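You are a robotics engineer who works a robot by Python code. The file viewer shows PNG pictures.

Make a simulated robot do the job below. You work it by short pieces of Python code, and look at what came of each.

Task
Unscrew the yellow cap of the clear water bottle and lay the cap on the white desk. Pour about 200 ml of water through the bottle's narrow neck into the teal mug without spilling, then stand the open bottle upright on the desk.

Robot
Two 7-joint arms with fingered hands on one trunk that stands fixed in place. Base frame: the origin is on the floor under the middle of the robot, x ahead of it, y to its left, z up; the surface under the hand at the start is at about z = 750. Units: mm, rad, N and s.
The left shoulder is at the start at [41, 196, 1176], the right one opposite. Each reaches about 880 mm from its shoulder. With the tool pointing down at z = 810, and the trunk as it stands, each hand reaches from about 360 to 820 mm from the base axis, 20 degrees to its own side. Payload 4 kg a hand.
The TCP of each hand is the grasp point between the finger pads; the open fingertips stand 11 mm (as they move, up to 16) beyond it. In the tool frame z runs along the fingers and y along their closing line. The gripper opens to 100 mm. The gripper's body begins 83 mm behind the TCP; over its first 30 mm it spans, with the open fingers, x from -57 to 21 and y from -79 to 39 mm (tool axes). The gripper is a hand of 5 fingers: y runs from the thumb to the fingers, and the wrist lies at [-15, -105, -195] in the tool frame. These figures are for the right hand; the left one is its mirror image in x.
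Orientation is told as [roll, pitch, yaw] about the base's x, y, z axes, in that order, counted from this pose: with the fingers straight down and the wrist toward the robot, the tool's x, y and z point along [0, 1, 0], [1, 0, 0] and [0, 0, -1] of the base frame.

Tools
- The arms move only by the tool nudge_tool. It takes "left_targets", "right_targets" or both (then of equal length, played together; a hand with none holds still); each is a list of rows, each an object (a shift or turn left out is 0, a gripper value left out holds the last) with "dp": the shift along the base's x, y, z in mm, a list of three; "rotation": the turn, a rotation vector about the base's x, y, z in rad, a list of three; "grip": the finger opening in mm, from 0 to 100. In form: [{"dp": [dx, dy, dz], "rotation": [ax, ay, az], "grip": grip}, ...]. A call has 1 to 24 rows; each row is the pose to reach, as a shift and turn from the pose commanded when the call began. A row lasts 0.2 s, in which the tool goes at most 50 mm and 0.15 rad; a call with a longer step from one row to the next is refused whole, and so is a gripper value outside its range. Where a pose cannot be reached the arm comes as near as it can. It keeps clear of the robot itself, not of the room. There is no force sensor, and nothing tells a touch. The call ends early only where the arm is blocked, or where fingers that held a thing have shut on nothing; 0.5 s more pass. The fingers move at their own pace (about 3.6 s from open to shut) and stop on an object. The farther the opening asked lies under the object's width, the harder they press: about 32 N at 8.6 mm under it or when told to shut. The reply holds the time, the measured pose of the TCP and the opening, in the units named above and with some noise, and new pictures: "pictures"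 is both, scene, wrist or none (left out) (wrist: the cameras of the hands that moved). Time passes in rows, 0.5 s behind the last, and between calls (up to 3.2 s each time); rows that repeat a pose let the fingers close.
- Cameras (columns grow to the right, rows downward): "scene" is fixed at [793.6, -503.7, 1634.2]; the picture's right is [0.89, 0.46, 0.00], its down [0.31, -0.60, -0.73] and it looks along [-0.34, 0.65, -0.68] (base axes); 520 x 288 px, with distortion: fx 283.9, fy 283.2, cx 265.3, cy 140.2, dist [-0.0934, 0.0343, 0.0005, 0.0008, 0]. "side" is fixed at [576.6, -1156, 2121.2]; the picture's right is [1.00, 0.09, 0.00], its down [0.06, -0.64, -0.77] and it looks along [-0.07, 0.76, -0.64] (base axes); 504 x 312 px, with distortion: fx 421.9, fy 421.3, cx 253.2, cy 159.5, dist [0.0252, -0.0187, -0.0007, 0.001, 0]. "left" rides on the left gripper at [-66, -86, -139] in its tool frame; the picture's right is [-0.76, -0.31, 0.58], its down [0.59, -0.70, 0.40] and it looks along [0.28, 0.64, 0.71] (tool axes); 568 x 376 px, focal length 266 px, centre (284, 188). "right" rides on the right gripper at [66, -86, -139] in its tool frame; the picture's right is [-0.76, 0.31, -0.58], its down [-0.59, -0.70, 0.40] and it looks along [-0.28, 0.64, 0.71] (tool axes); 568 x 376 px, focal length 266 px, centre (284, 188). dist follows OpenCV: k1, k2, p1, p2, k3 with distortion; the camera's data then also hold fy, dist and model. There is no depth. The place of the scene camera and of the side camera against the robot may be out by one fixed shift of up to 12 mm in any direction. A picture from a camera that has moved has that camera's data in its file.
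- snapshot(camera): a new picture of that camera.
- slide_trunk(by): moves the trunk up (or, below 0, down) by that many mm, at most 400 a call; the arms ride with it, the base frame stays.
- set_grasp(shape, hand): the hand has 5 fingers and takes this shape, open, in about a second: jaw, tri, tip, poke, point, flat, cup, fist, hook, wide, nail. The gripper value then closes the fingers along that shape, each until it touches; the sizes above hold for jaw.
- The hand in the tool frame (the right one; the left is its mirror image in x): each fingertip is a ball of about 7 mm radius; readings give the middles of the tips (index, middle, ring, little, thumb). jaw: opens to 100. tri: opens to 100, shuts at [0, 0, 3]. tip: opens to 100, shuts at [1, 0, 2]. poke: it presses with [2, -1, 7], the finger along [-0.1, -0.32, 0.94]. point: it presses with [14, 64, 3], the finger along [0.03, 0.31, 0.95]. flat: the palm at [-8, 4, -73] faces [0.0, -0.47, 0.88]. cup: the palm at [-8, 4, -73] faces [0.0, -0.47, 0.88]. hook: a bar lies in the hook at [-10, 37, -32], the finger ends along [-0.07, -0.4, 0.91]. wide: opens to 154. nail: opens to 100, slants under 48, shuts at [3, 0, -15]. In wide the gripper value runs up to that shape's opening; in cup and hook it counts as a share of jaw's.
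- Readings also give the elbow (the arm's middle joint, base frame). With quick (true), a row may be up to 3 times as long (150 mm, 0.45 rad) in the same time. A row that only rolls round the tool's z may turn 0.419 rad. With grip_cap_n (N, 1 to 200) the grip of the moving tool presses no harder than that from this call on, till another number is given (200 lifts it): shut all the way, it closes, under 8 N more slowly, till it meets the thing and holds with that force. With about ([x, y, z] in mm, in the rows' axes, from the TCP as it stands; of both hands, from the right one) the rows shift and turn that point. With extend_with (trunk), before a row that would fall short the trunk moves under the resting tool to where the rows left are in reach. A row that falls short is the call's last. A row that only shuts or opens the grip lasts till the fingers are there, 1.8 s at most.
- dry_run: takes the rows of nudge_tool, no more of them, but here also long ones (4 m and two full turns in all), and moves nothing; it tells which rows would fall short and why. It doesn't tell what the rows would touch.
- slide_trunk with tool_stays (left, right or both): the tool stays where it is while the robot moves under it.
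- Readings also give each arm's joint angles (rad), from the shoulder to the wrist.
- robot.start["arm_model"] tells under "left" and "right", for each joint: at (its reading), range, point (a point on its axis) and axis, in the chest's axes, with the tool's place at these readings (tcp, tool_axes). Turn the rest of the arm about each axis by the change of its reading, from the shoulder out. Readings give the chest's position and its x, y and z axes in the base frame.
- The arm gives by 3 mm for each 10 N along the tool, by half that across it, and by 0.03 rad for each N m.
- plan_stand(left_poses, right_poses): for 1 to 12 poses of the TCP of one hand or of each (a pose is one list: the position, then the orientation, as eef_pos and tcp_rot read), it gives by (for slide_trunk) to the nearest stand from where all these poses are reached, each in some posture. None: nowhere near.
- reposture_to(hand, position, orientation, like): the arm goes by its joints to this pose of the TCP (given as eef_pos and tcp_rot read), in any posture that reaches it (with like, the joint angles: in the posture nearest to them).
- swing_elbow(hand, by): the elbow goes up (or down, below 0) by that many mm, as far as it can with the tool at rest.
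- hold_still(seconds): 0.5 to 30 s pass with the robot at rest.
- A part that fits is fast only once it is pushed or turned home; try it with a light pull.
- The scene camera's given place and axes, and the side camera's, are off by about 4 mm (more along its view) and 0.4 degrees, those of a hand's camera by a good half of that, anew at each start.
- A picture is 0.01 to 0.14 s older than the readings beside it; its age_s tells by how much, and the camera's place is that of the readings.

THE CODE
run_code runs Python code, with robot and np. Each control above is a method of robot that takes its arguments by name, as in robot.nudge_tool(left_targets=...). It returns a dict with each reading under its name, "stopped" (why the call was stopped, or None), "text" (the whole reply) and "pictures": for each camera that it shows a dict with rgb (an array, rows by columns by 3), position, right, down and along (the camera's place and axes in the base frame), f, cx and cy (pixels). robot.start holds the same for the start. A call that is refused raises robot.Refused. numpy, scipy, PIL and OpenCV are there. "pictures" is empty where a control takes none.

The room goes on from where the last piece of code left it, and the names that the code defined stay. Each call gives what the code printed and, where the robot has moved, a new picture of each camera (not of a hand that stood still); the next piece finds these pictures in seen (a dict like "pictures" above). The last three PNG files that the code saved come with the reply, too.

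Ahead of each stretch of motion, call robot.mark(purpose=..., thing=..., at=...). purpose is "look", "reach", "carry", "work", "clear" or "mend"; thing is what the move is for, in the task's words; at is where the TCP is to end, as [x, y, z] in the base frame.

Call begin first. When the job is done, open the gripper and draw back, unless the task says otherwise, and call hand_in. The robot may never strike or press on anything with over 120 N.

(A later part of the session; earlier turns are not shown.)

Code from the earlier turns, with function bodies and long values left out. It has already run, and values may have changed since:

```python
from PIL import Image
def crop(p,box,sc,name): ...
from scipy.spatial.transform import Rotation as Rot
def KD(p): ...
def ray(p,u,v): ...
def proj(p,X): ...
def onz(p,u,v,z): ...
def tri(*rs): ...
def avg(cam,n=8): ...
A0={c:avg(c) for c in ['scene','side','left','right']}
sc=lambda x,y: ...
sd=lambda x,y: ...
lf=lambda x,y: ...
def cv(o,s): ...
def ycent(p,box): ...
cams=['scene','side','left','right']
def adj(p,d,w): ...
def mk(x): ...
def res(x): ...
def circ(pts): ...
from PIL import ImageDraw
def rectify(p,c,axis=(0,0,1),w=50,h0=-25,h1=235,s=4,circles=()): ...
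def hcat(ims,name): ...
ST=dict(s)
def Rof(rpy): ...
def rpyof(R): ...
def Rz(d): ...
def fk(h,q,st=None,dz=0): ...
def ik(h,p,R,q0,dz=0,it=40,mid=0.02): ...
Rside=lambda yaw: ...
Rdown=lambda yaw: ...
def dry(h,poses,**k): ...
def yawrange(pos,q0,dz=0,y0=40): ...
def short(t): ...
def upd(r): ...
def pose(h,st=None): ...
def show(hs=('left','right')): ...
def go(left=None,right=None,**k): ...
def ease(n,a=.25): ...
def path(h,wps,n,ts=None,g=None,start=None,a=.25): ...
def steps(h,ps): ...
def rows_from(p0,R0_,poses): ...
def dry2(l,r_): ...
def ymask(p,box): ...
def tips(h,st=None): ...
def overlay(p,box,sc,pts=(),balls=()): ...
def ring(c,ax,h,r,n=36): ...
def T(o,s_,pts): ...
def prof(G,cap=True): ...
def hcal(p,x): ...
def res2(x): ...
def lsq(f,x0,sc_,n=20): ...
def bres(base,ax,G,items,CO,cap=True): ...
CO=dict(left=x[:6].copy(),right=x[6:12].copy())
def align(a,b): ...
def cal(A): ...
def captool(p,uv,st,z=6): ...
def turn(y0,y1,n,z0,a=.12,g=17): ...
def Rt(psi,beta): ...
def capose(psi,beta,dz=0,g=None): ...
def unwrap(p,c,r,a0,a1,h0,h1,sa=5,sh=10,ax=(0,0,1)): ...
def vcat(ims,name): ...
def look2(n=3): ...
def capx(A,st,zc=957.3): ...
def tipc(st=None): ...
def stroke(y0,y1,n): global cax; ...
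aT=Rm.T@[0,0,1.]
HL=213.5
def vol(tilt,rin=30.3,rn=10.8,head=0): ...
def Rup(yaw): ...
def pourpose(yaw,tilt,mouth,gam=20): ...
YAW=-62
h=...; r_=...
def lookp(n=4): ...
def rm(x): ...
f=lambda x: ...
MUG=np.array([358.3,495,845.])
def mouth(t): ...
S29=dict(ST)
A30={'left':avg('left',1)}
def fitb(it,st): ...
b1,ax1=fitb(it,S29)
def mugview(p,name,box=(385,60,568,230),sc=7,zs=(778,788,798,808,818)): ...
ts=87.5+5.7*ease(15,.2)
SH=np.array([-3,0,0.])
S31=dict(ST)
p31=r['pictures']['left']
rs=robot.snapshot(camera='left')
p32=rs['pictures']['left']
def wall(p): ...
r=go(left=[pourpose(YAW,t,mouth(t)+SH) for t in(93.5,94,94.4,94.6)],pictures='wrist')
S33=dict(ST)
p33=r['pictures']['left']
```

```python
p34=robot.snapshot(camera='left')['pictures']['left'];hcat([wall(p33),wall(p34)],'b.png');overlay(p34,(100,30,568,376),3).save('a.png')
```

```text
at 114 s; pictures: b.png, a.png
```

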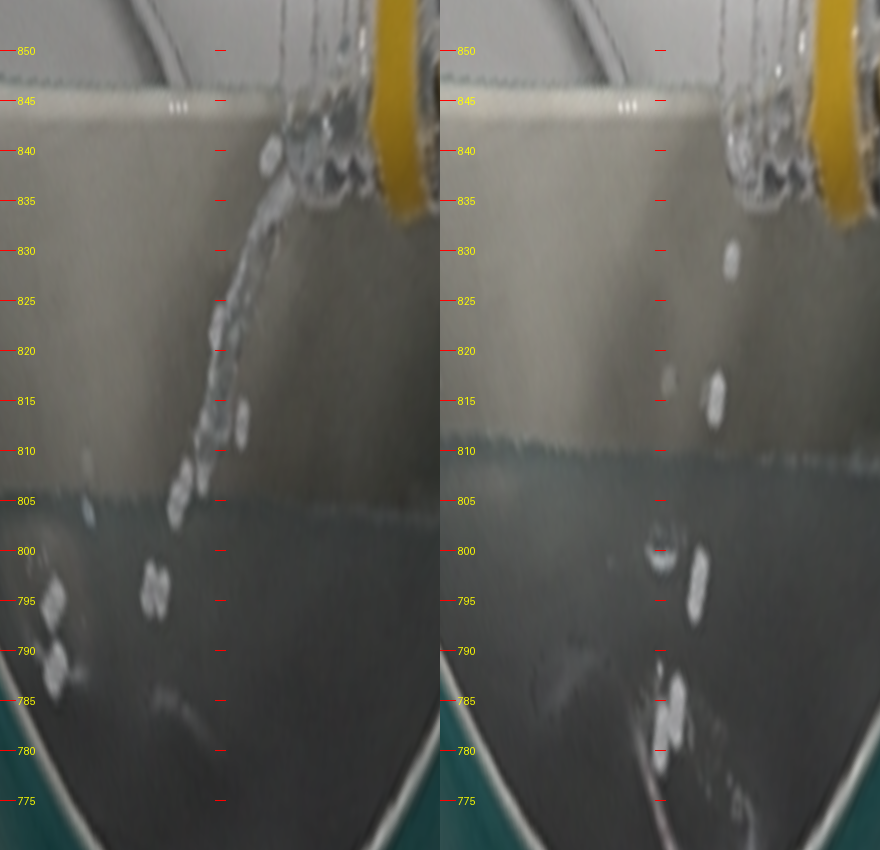

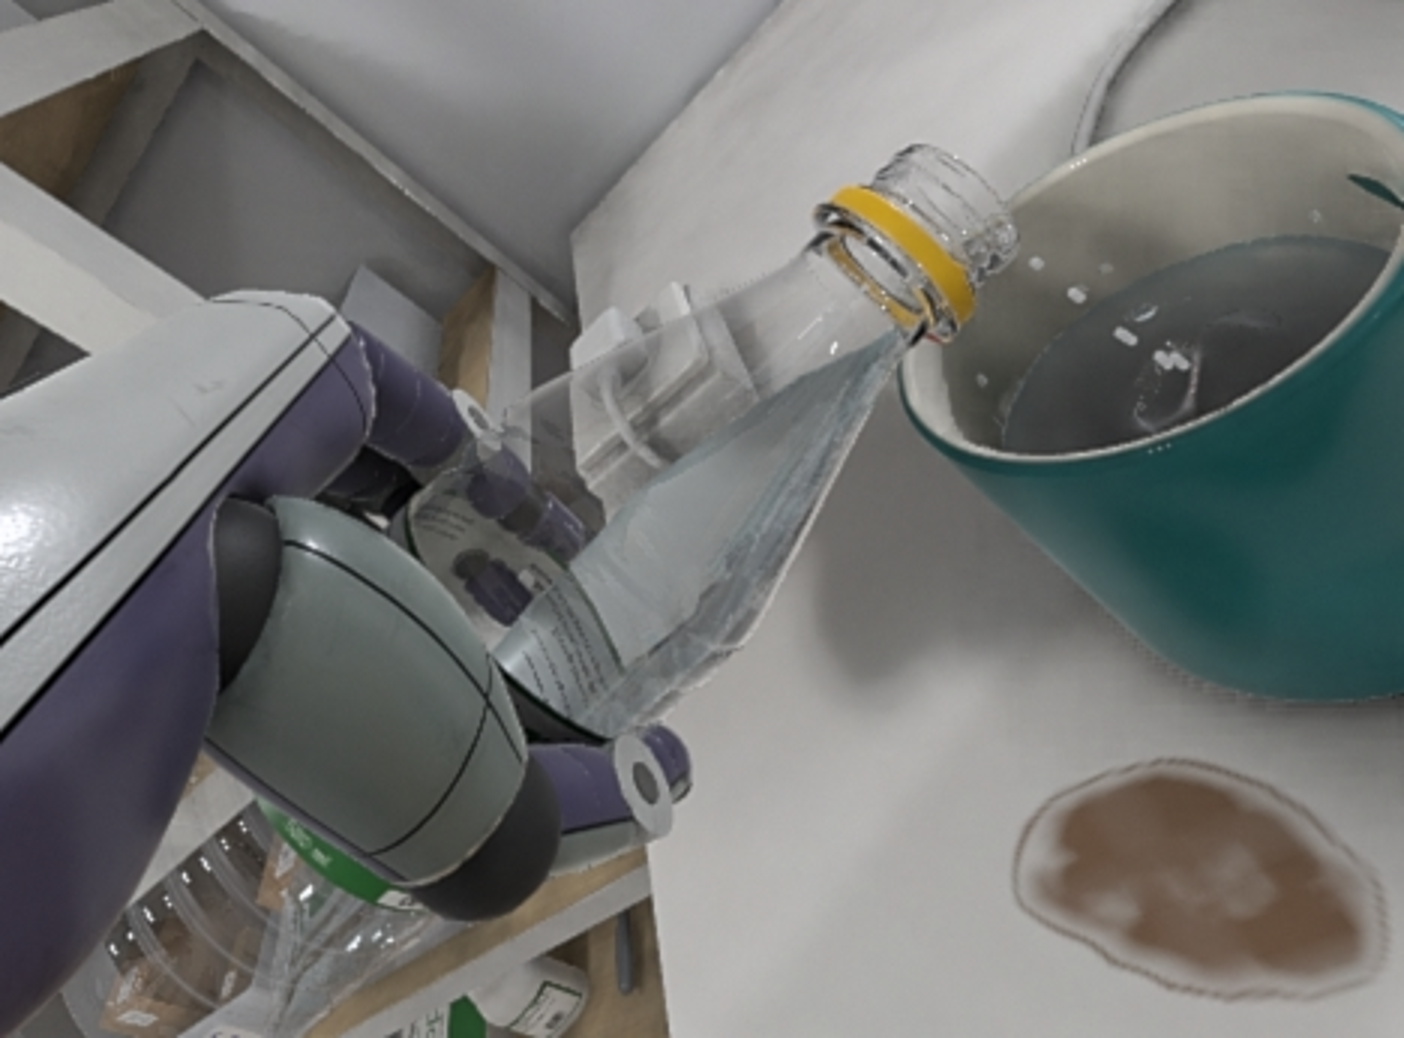

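```python
pm,Rm=pose('left',S29);bT2=Rm.T@(b1-pm);aT2=Rm.T@ax1
R_=Rup(YAW);RU=align(R_@aT2,np.array([0,0,1.]))@R_
BS=np.array([356,618,750.]);pU=BS+[0,0,16]-RU@bT2
ps=[pourpose(YAW,t,mouth(t)+SH*max(0,(t-80)/14.6)) for t in(93.4,91,87.5,83,77.8,72.2)]
pa,Ra=ps[-1][:2];rv=Rot.from_matrix(RU@Ra.T).as_rotvec()
v=np.r_[np.ones(9),np.linspace(1,0,10)[1:-1]];u=np.cumsum(v)/v.sum()
for t in u:
    w=np.array([t,t,np.sin(min(1,t/.8)*np.pi/2)**2]);ps.append((pa+(pU-pa)*w,Rot.from_rotvec(rv*t).as_matrix()@Ra,0))
gap=[];low=[]
for p,R,_ in ps:
    pts=np.concatenate([ring(p+R@bT2,R@aT2,a,b,24) for a,b in zip(h,r_)]);gap.append(np.linalg.norm(pts[:,None]-ring(MUG,[0,0,1],0,39.5,60),axis=2).min());low.append(pts[:,2].min())
t=short(dry('left',ps));print(min(gap),min(low),steps('left',ps),t)
if min(gap)>9 and min(low)>758 and t.startswith('every'):
    robot.mark(purpose='carry',thing='open bottle',at=(pU-[0,0,16]).tolist())
    r=go(left=ps);print(ST['left_fingertips']);S35=dict(ST)
    A35={c:avg(c,4) for c in('left','scene','side')};C=cal(A35)
    hcat([rectify(C[c],BS+[0,0,16],s=4,w=45,circles=[(HL,12.5),(200,15.2),(110,31.7),(10,31.7)]) for c in('left','scene','side')],'c.png')
    overlay(A35['left'],(100,30,568,376),3).save('a.png')
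```

```text
14.042824516004883 765.7957839818474 (np.float64(6.554701921790404), 0.09773843811168209) every row is in reach
t 122.9 stopped None chest [20.9, -0.4, 1178.2]
left [366.  604.3 870.1] err [-0.178  0.924  0.498] [ 0.004 -0.    -0.004] grip 36.1 elbow [40.1, 462.4, 960.0] q [-0.044, 0.841, 0.616, 0.724, -0.735, 1.461, 2.737]
[[-5.0, 26.7, 4.5], [10.7, 20.5, 4.4], [27.4, 20.6, 0.7], [43.2, 23.7, -10.3], [-4.3, -31.0, 2.4]]
at 123 s; pictures: scene, left, side, c.png, a.png
```

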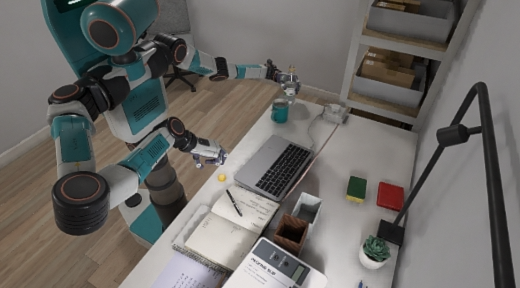

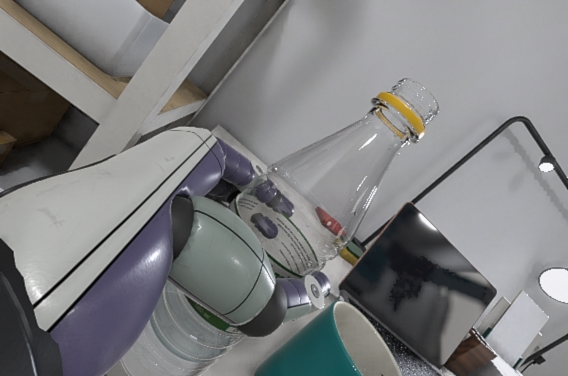

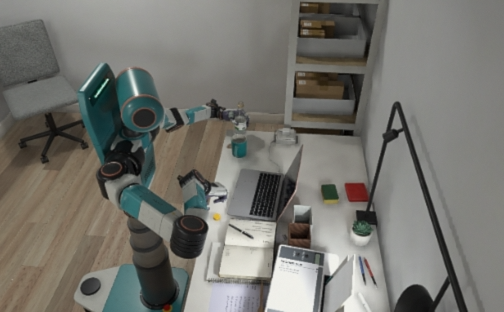

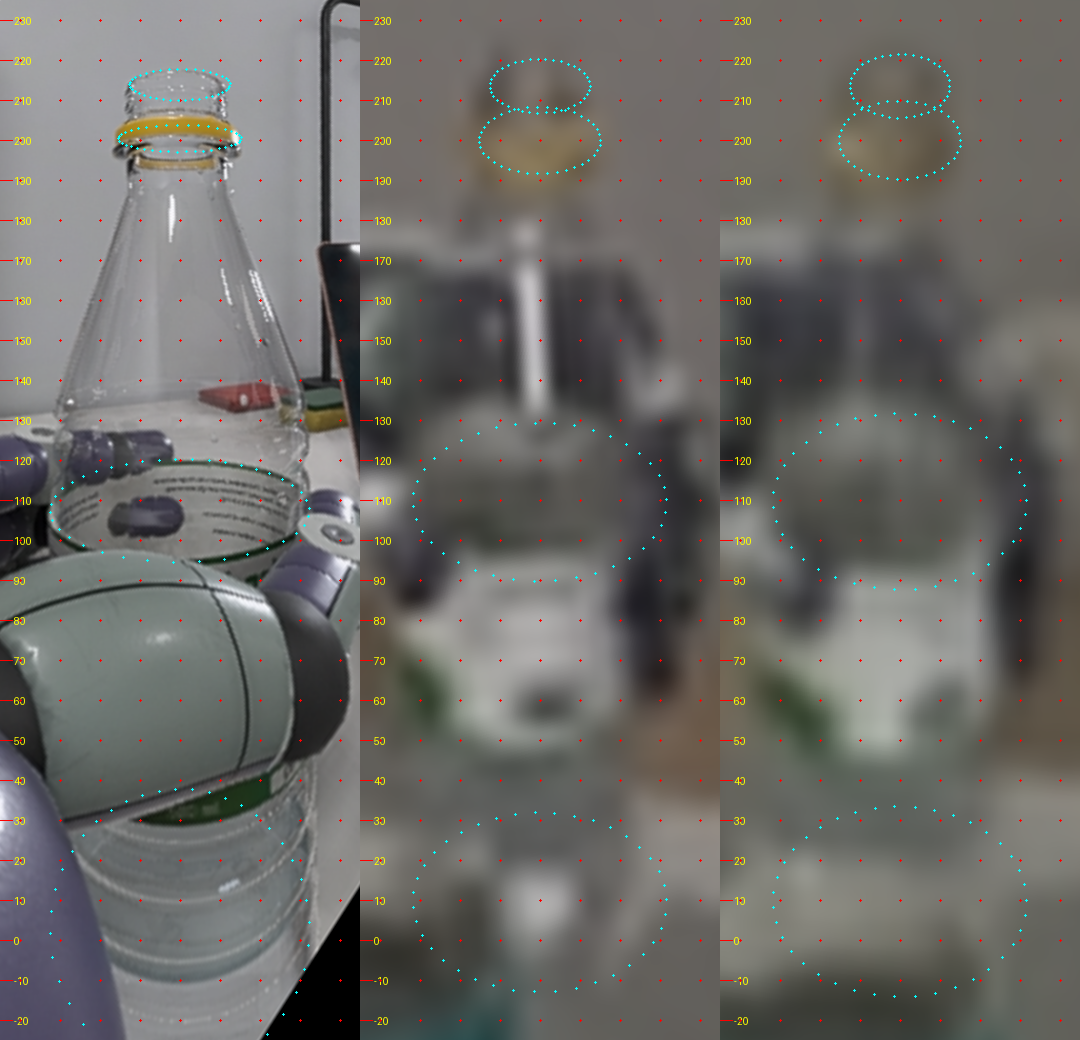

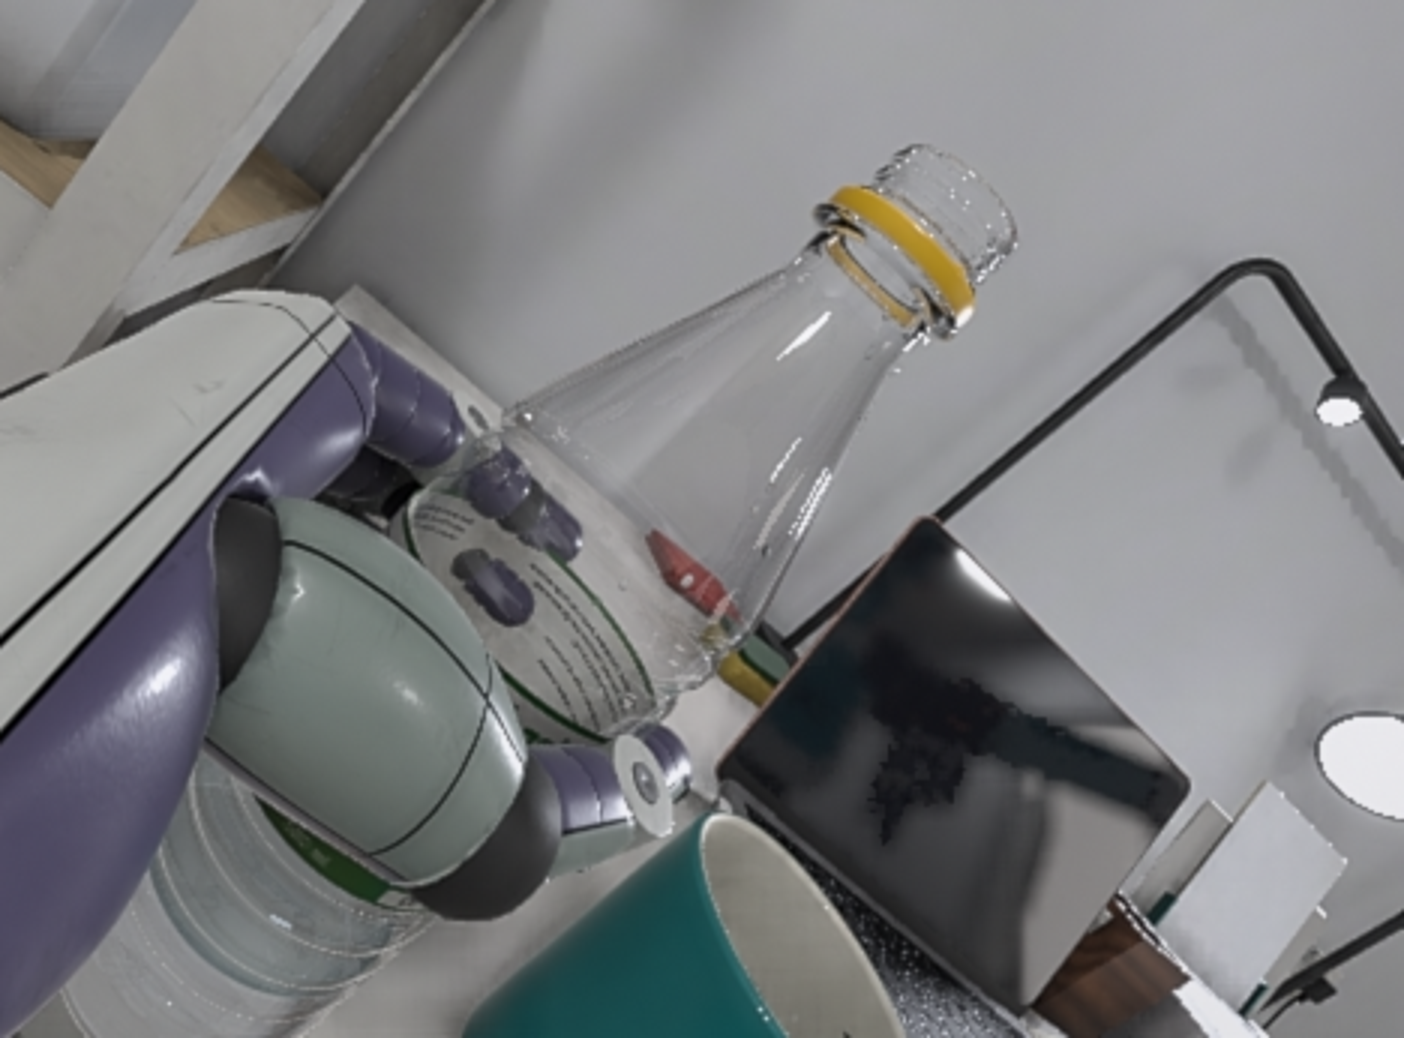

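```python
pD=pU-[0,0,18]
ps=path('left',[(pD,RU)],5,g=0,a=.4)+[(pD,RU,85)]
zb=RU[:,2]*[1,1,0];zb/=np.linalg.norm(zb)
back=path('left',[(pD-zb*35+[0,0,65],RU),(pD-zb*65+[0,0,150],RU),(pD-zb*75+[-45,-25,215],Rz(8)@RU)],11,g=100,start=(pD,RU),a=.35)
t=short(dry('left',ps+back));print(t)
if t.startswith('every'):
    r=go(left=ps);print(ST['left_fingertips'])
    A36={c:avg(c,3) for c in('left','scene','side')};C=cal(A36)
    hcat([rectify(C[c],BS,s=4,w=45,circles=[(HL,12.5),(200,15.2),(110,31.7),(29,29.5)]) for c in('left','scene','side')],'c.png')
```

```text
every row is in reach
t 125.8 stopped None chest [20.9, -0.5, 1178.2]
left [365.7 602.9 850.7] err [-0.478 -0.476 -0.902] [ 0.003  0.003 -0.004] grip 78.2 elbow [54.5, 464.2, 958.1] q [0.016, 0.845, 0.572, 0.62, -0.745, 1.503, 2.679]
[[-6.2, 49.3, 1.5], [11.0, 49.6, 4.3], [28.1, 50.3, 0.0], [42.8, 48.6, -18.6], [0.2, -50.9, 3.6]]
at 131 s; pictures: scene, left, side, c.png
```

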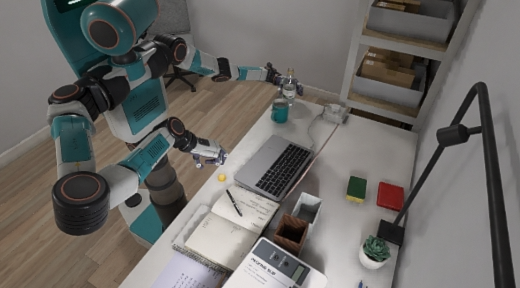

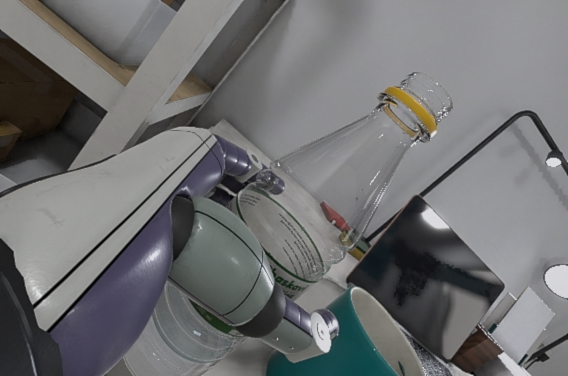

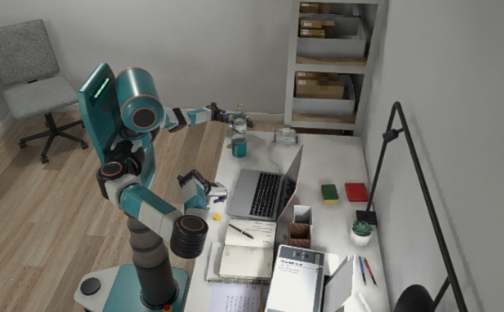

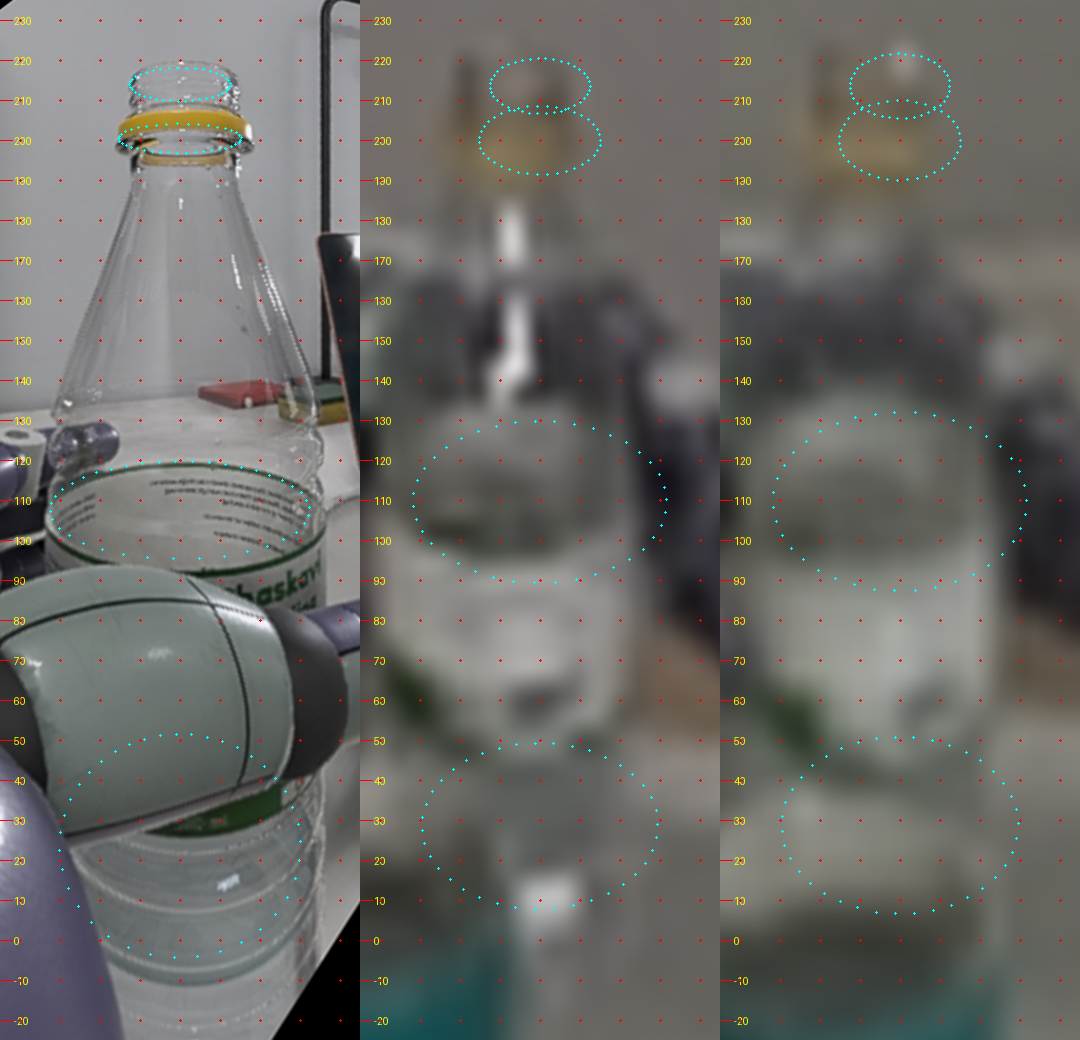

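```python
yb=RU[:,1]*[1,1,0]
back=path('left',[(pD-zb*35+yb*4+[0,0,65],RU),(pD-zb*65+yb*4+[0,0,150],RU),(pD-zb*75+[-45,-25,215],Rz(8)@RU)],12,g=100,a=.4)
robot.mark(purpose='clear',thing='open bottle',at=back[-1][0].tolist())
r=go(left=back)
A37={c:avg(c,5) for c in cams};C=cal(A37)
hcat([overlay(A0['scene'],(190,70,420,260),3),overlay(A37['scene'],(190,70,420,260),3)],'a.png')
hcat([overlay(A0['side'],(205,95,325,205),6),overlay(A37['side'],(205,95,325,205),6)],'b.png')
overlay(A37['left'],(0,150,400,376),3).save('c.png')
```

```text
t 134.7 stopped None chest [21.1, 0.3, 1177.9]
left [ 286.1  642.8 1067.1] err [ 0.367 -1.672  0.498] [0.003 0.002 0.001] grip 99.4 elbow [-103.5, 484.9, 1059.8] q [-0.887, 0.92, 1.164, 1.311, -0.339, 1.134, 3.011]
at 135 s; pictures: scene, left, side, a.png, b.png, c.png
```

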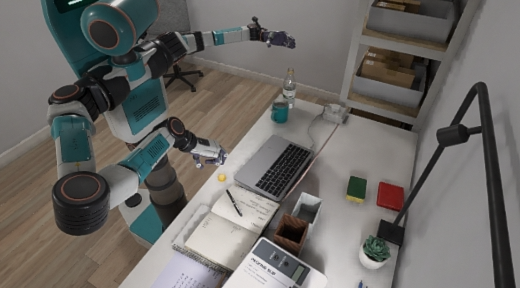

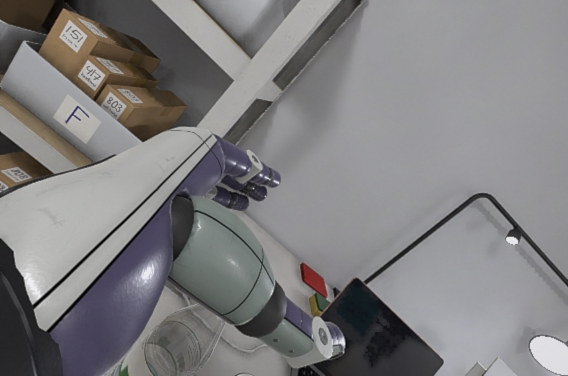

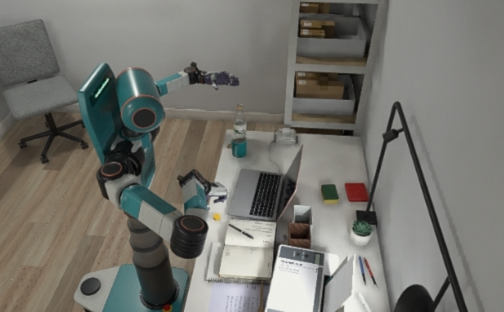

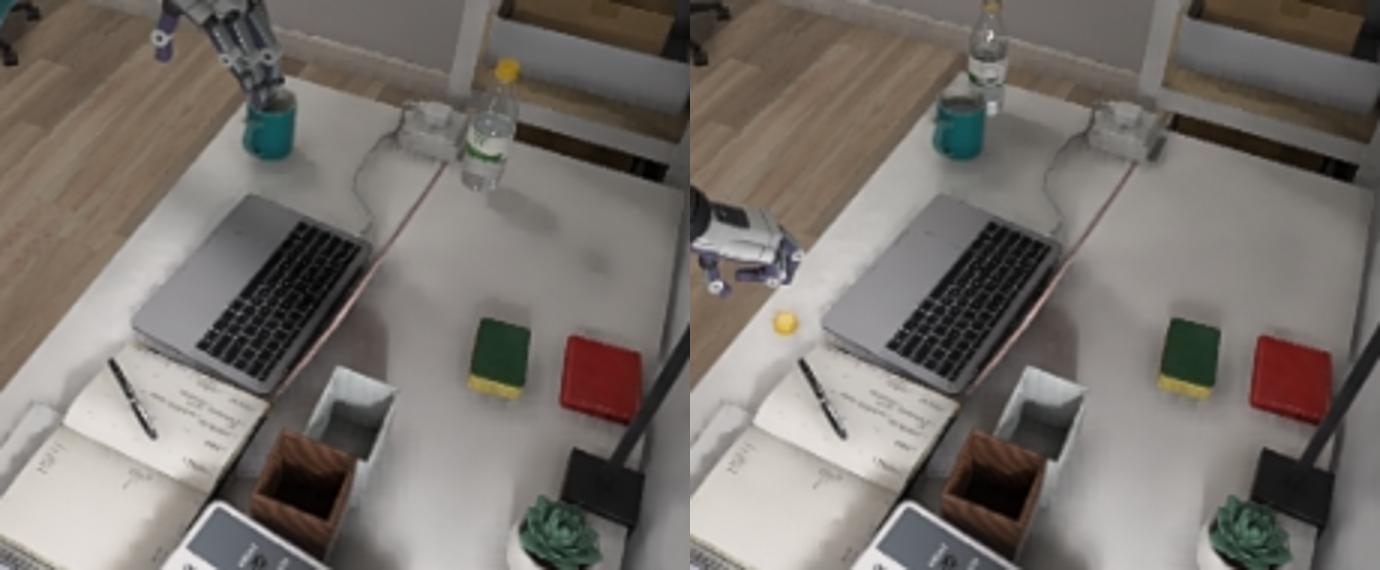

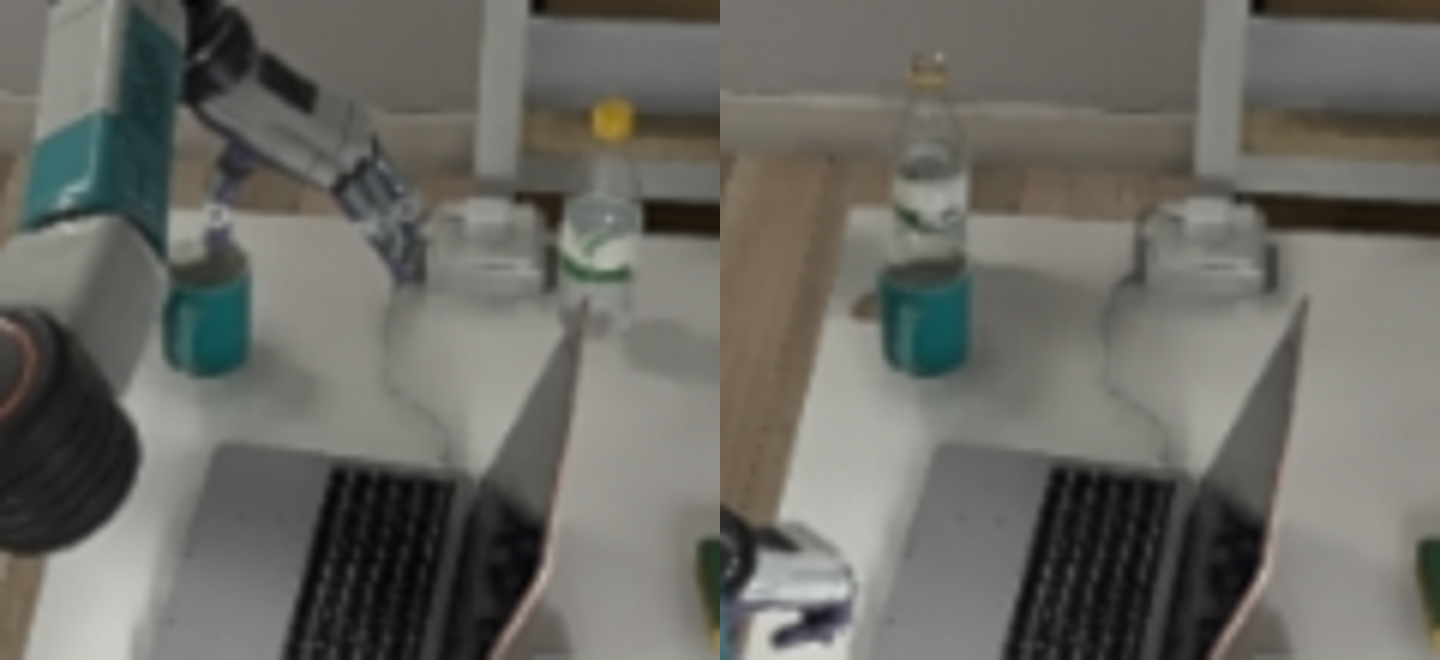

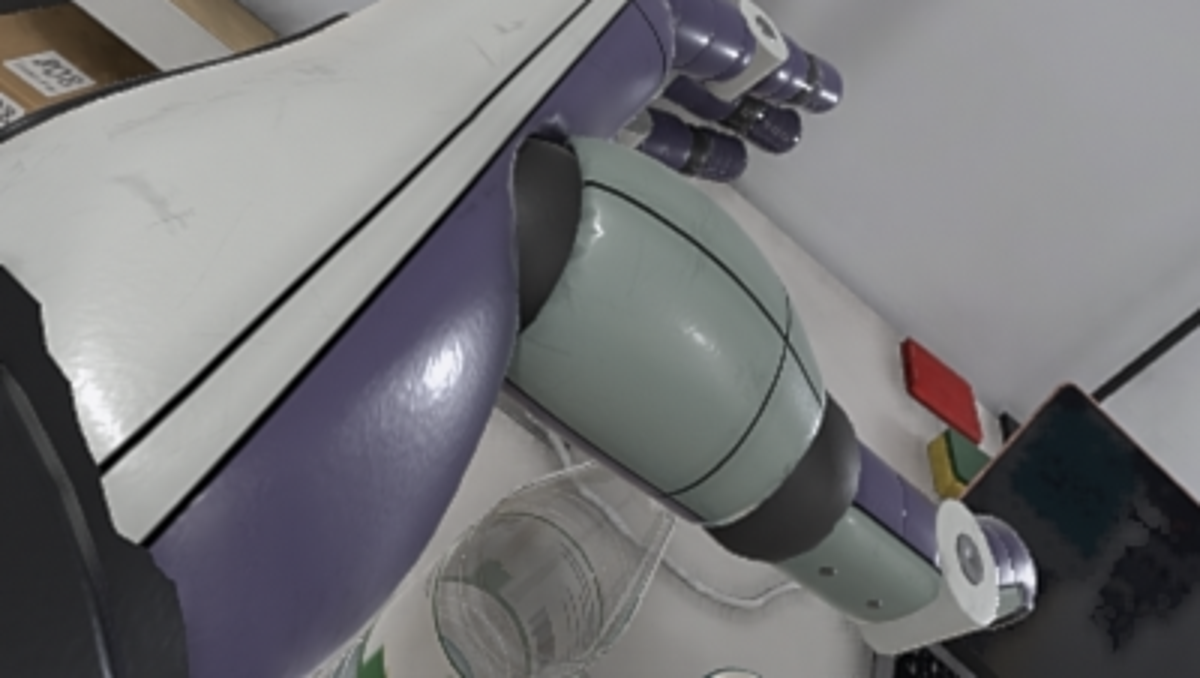

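Request:
hand_in()

```text
Handed in.
```

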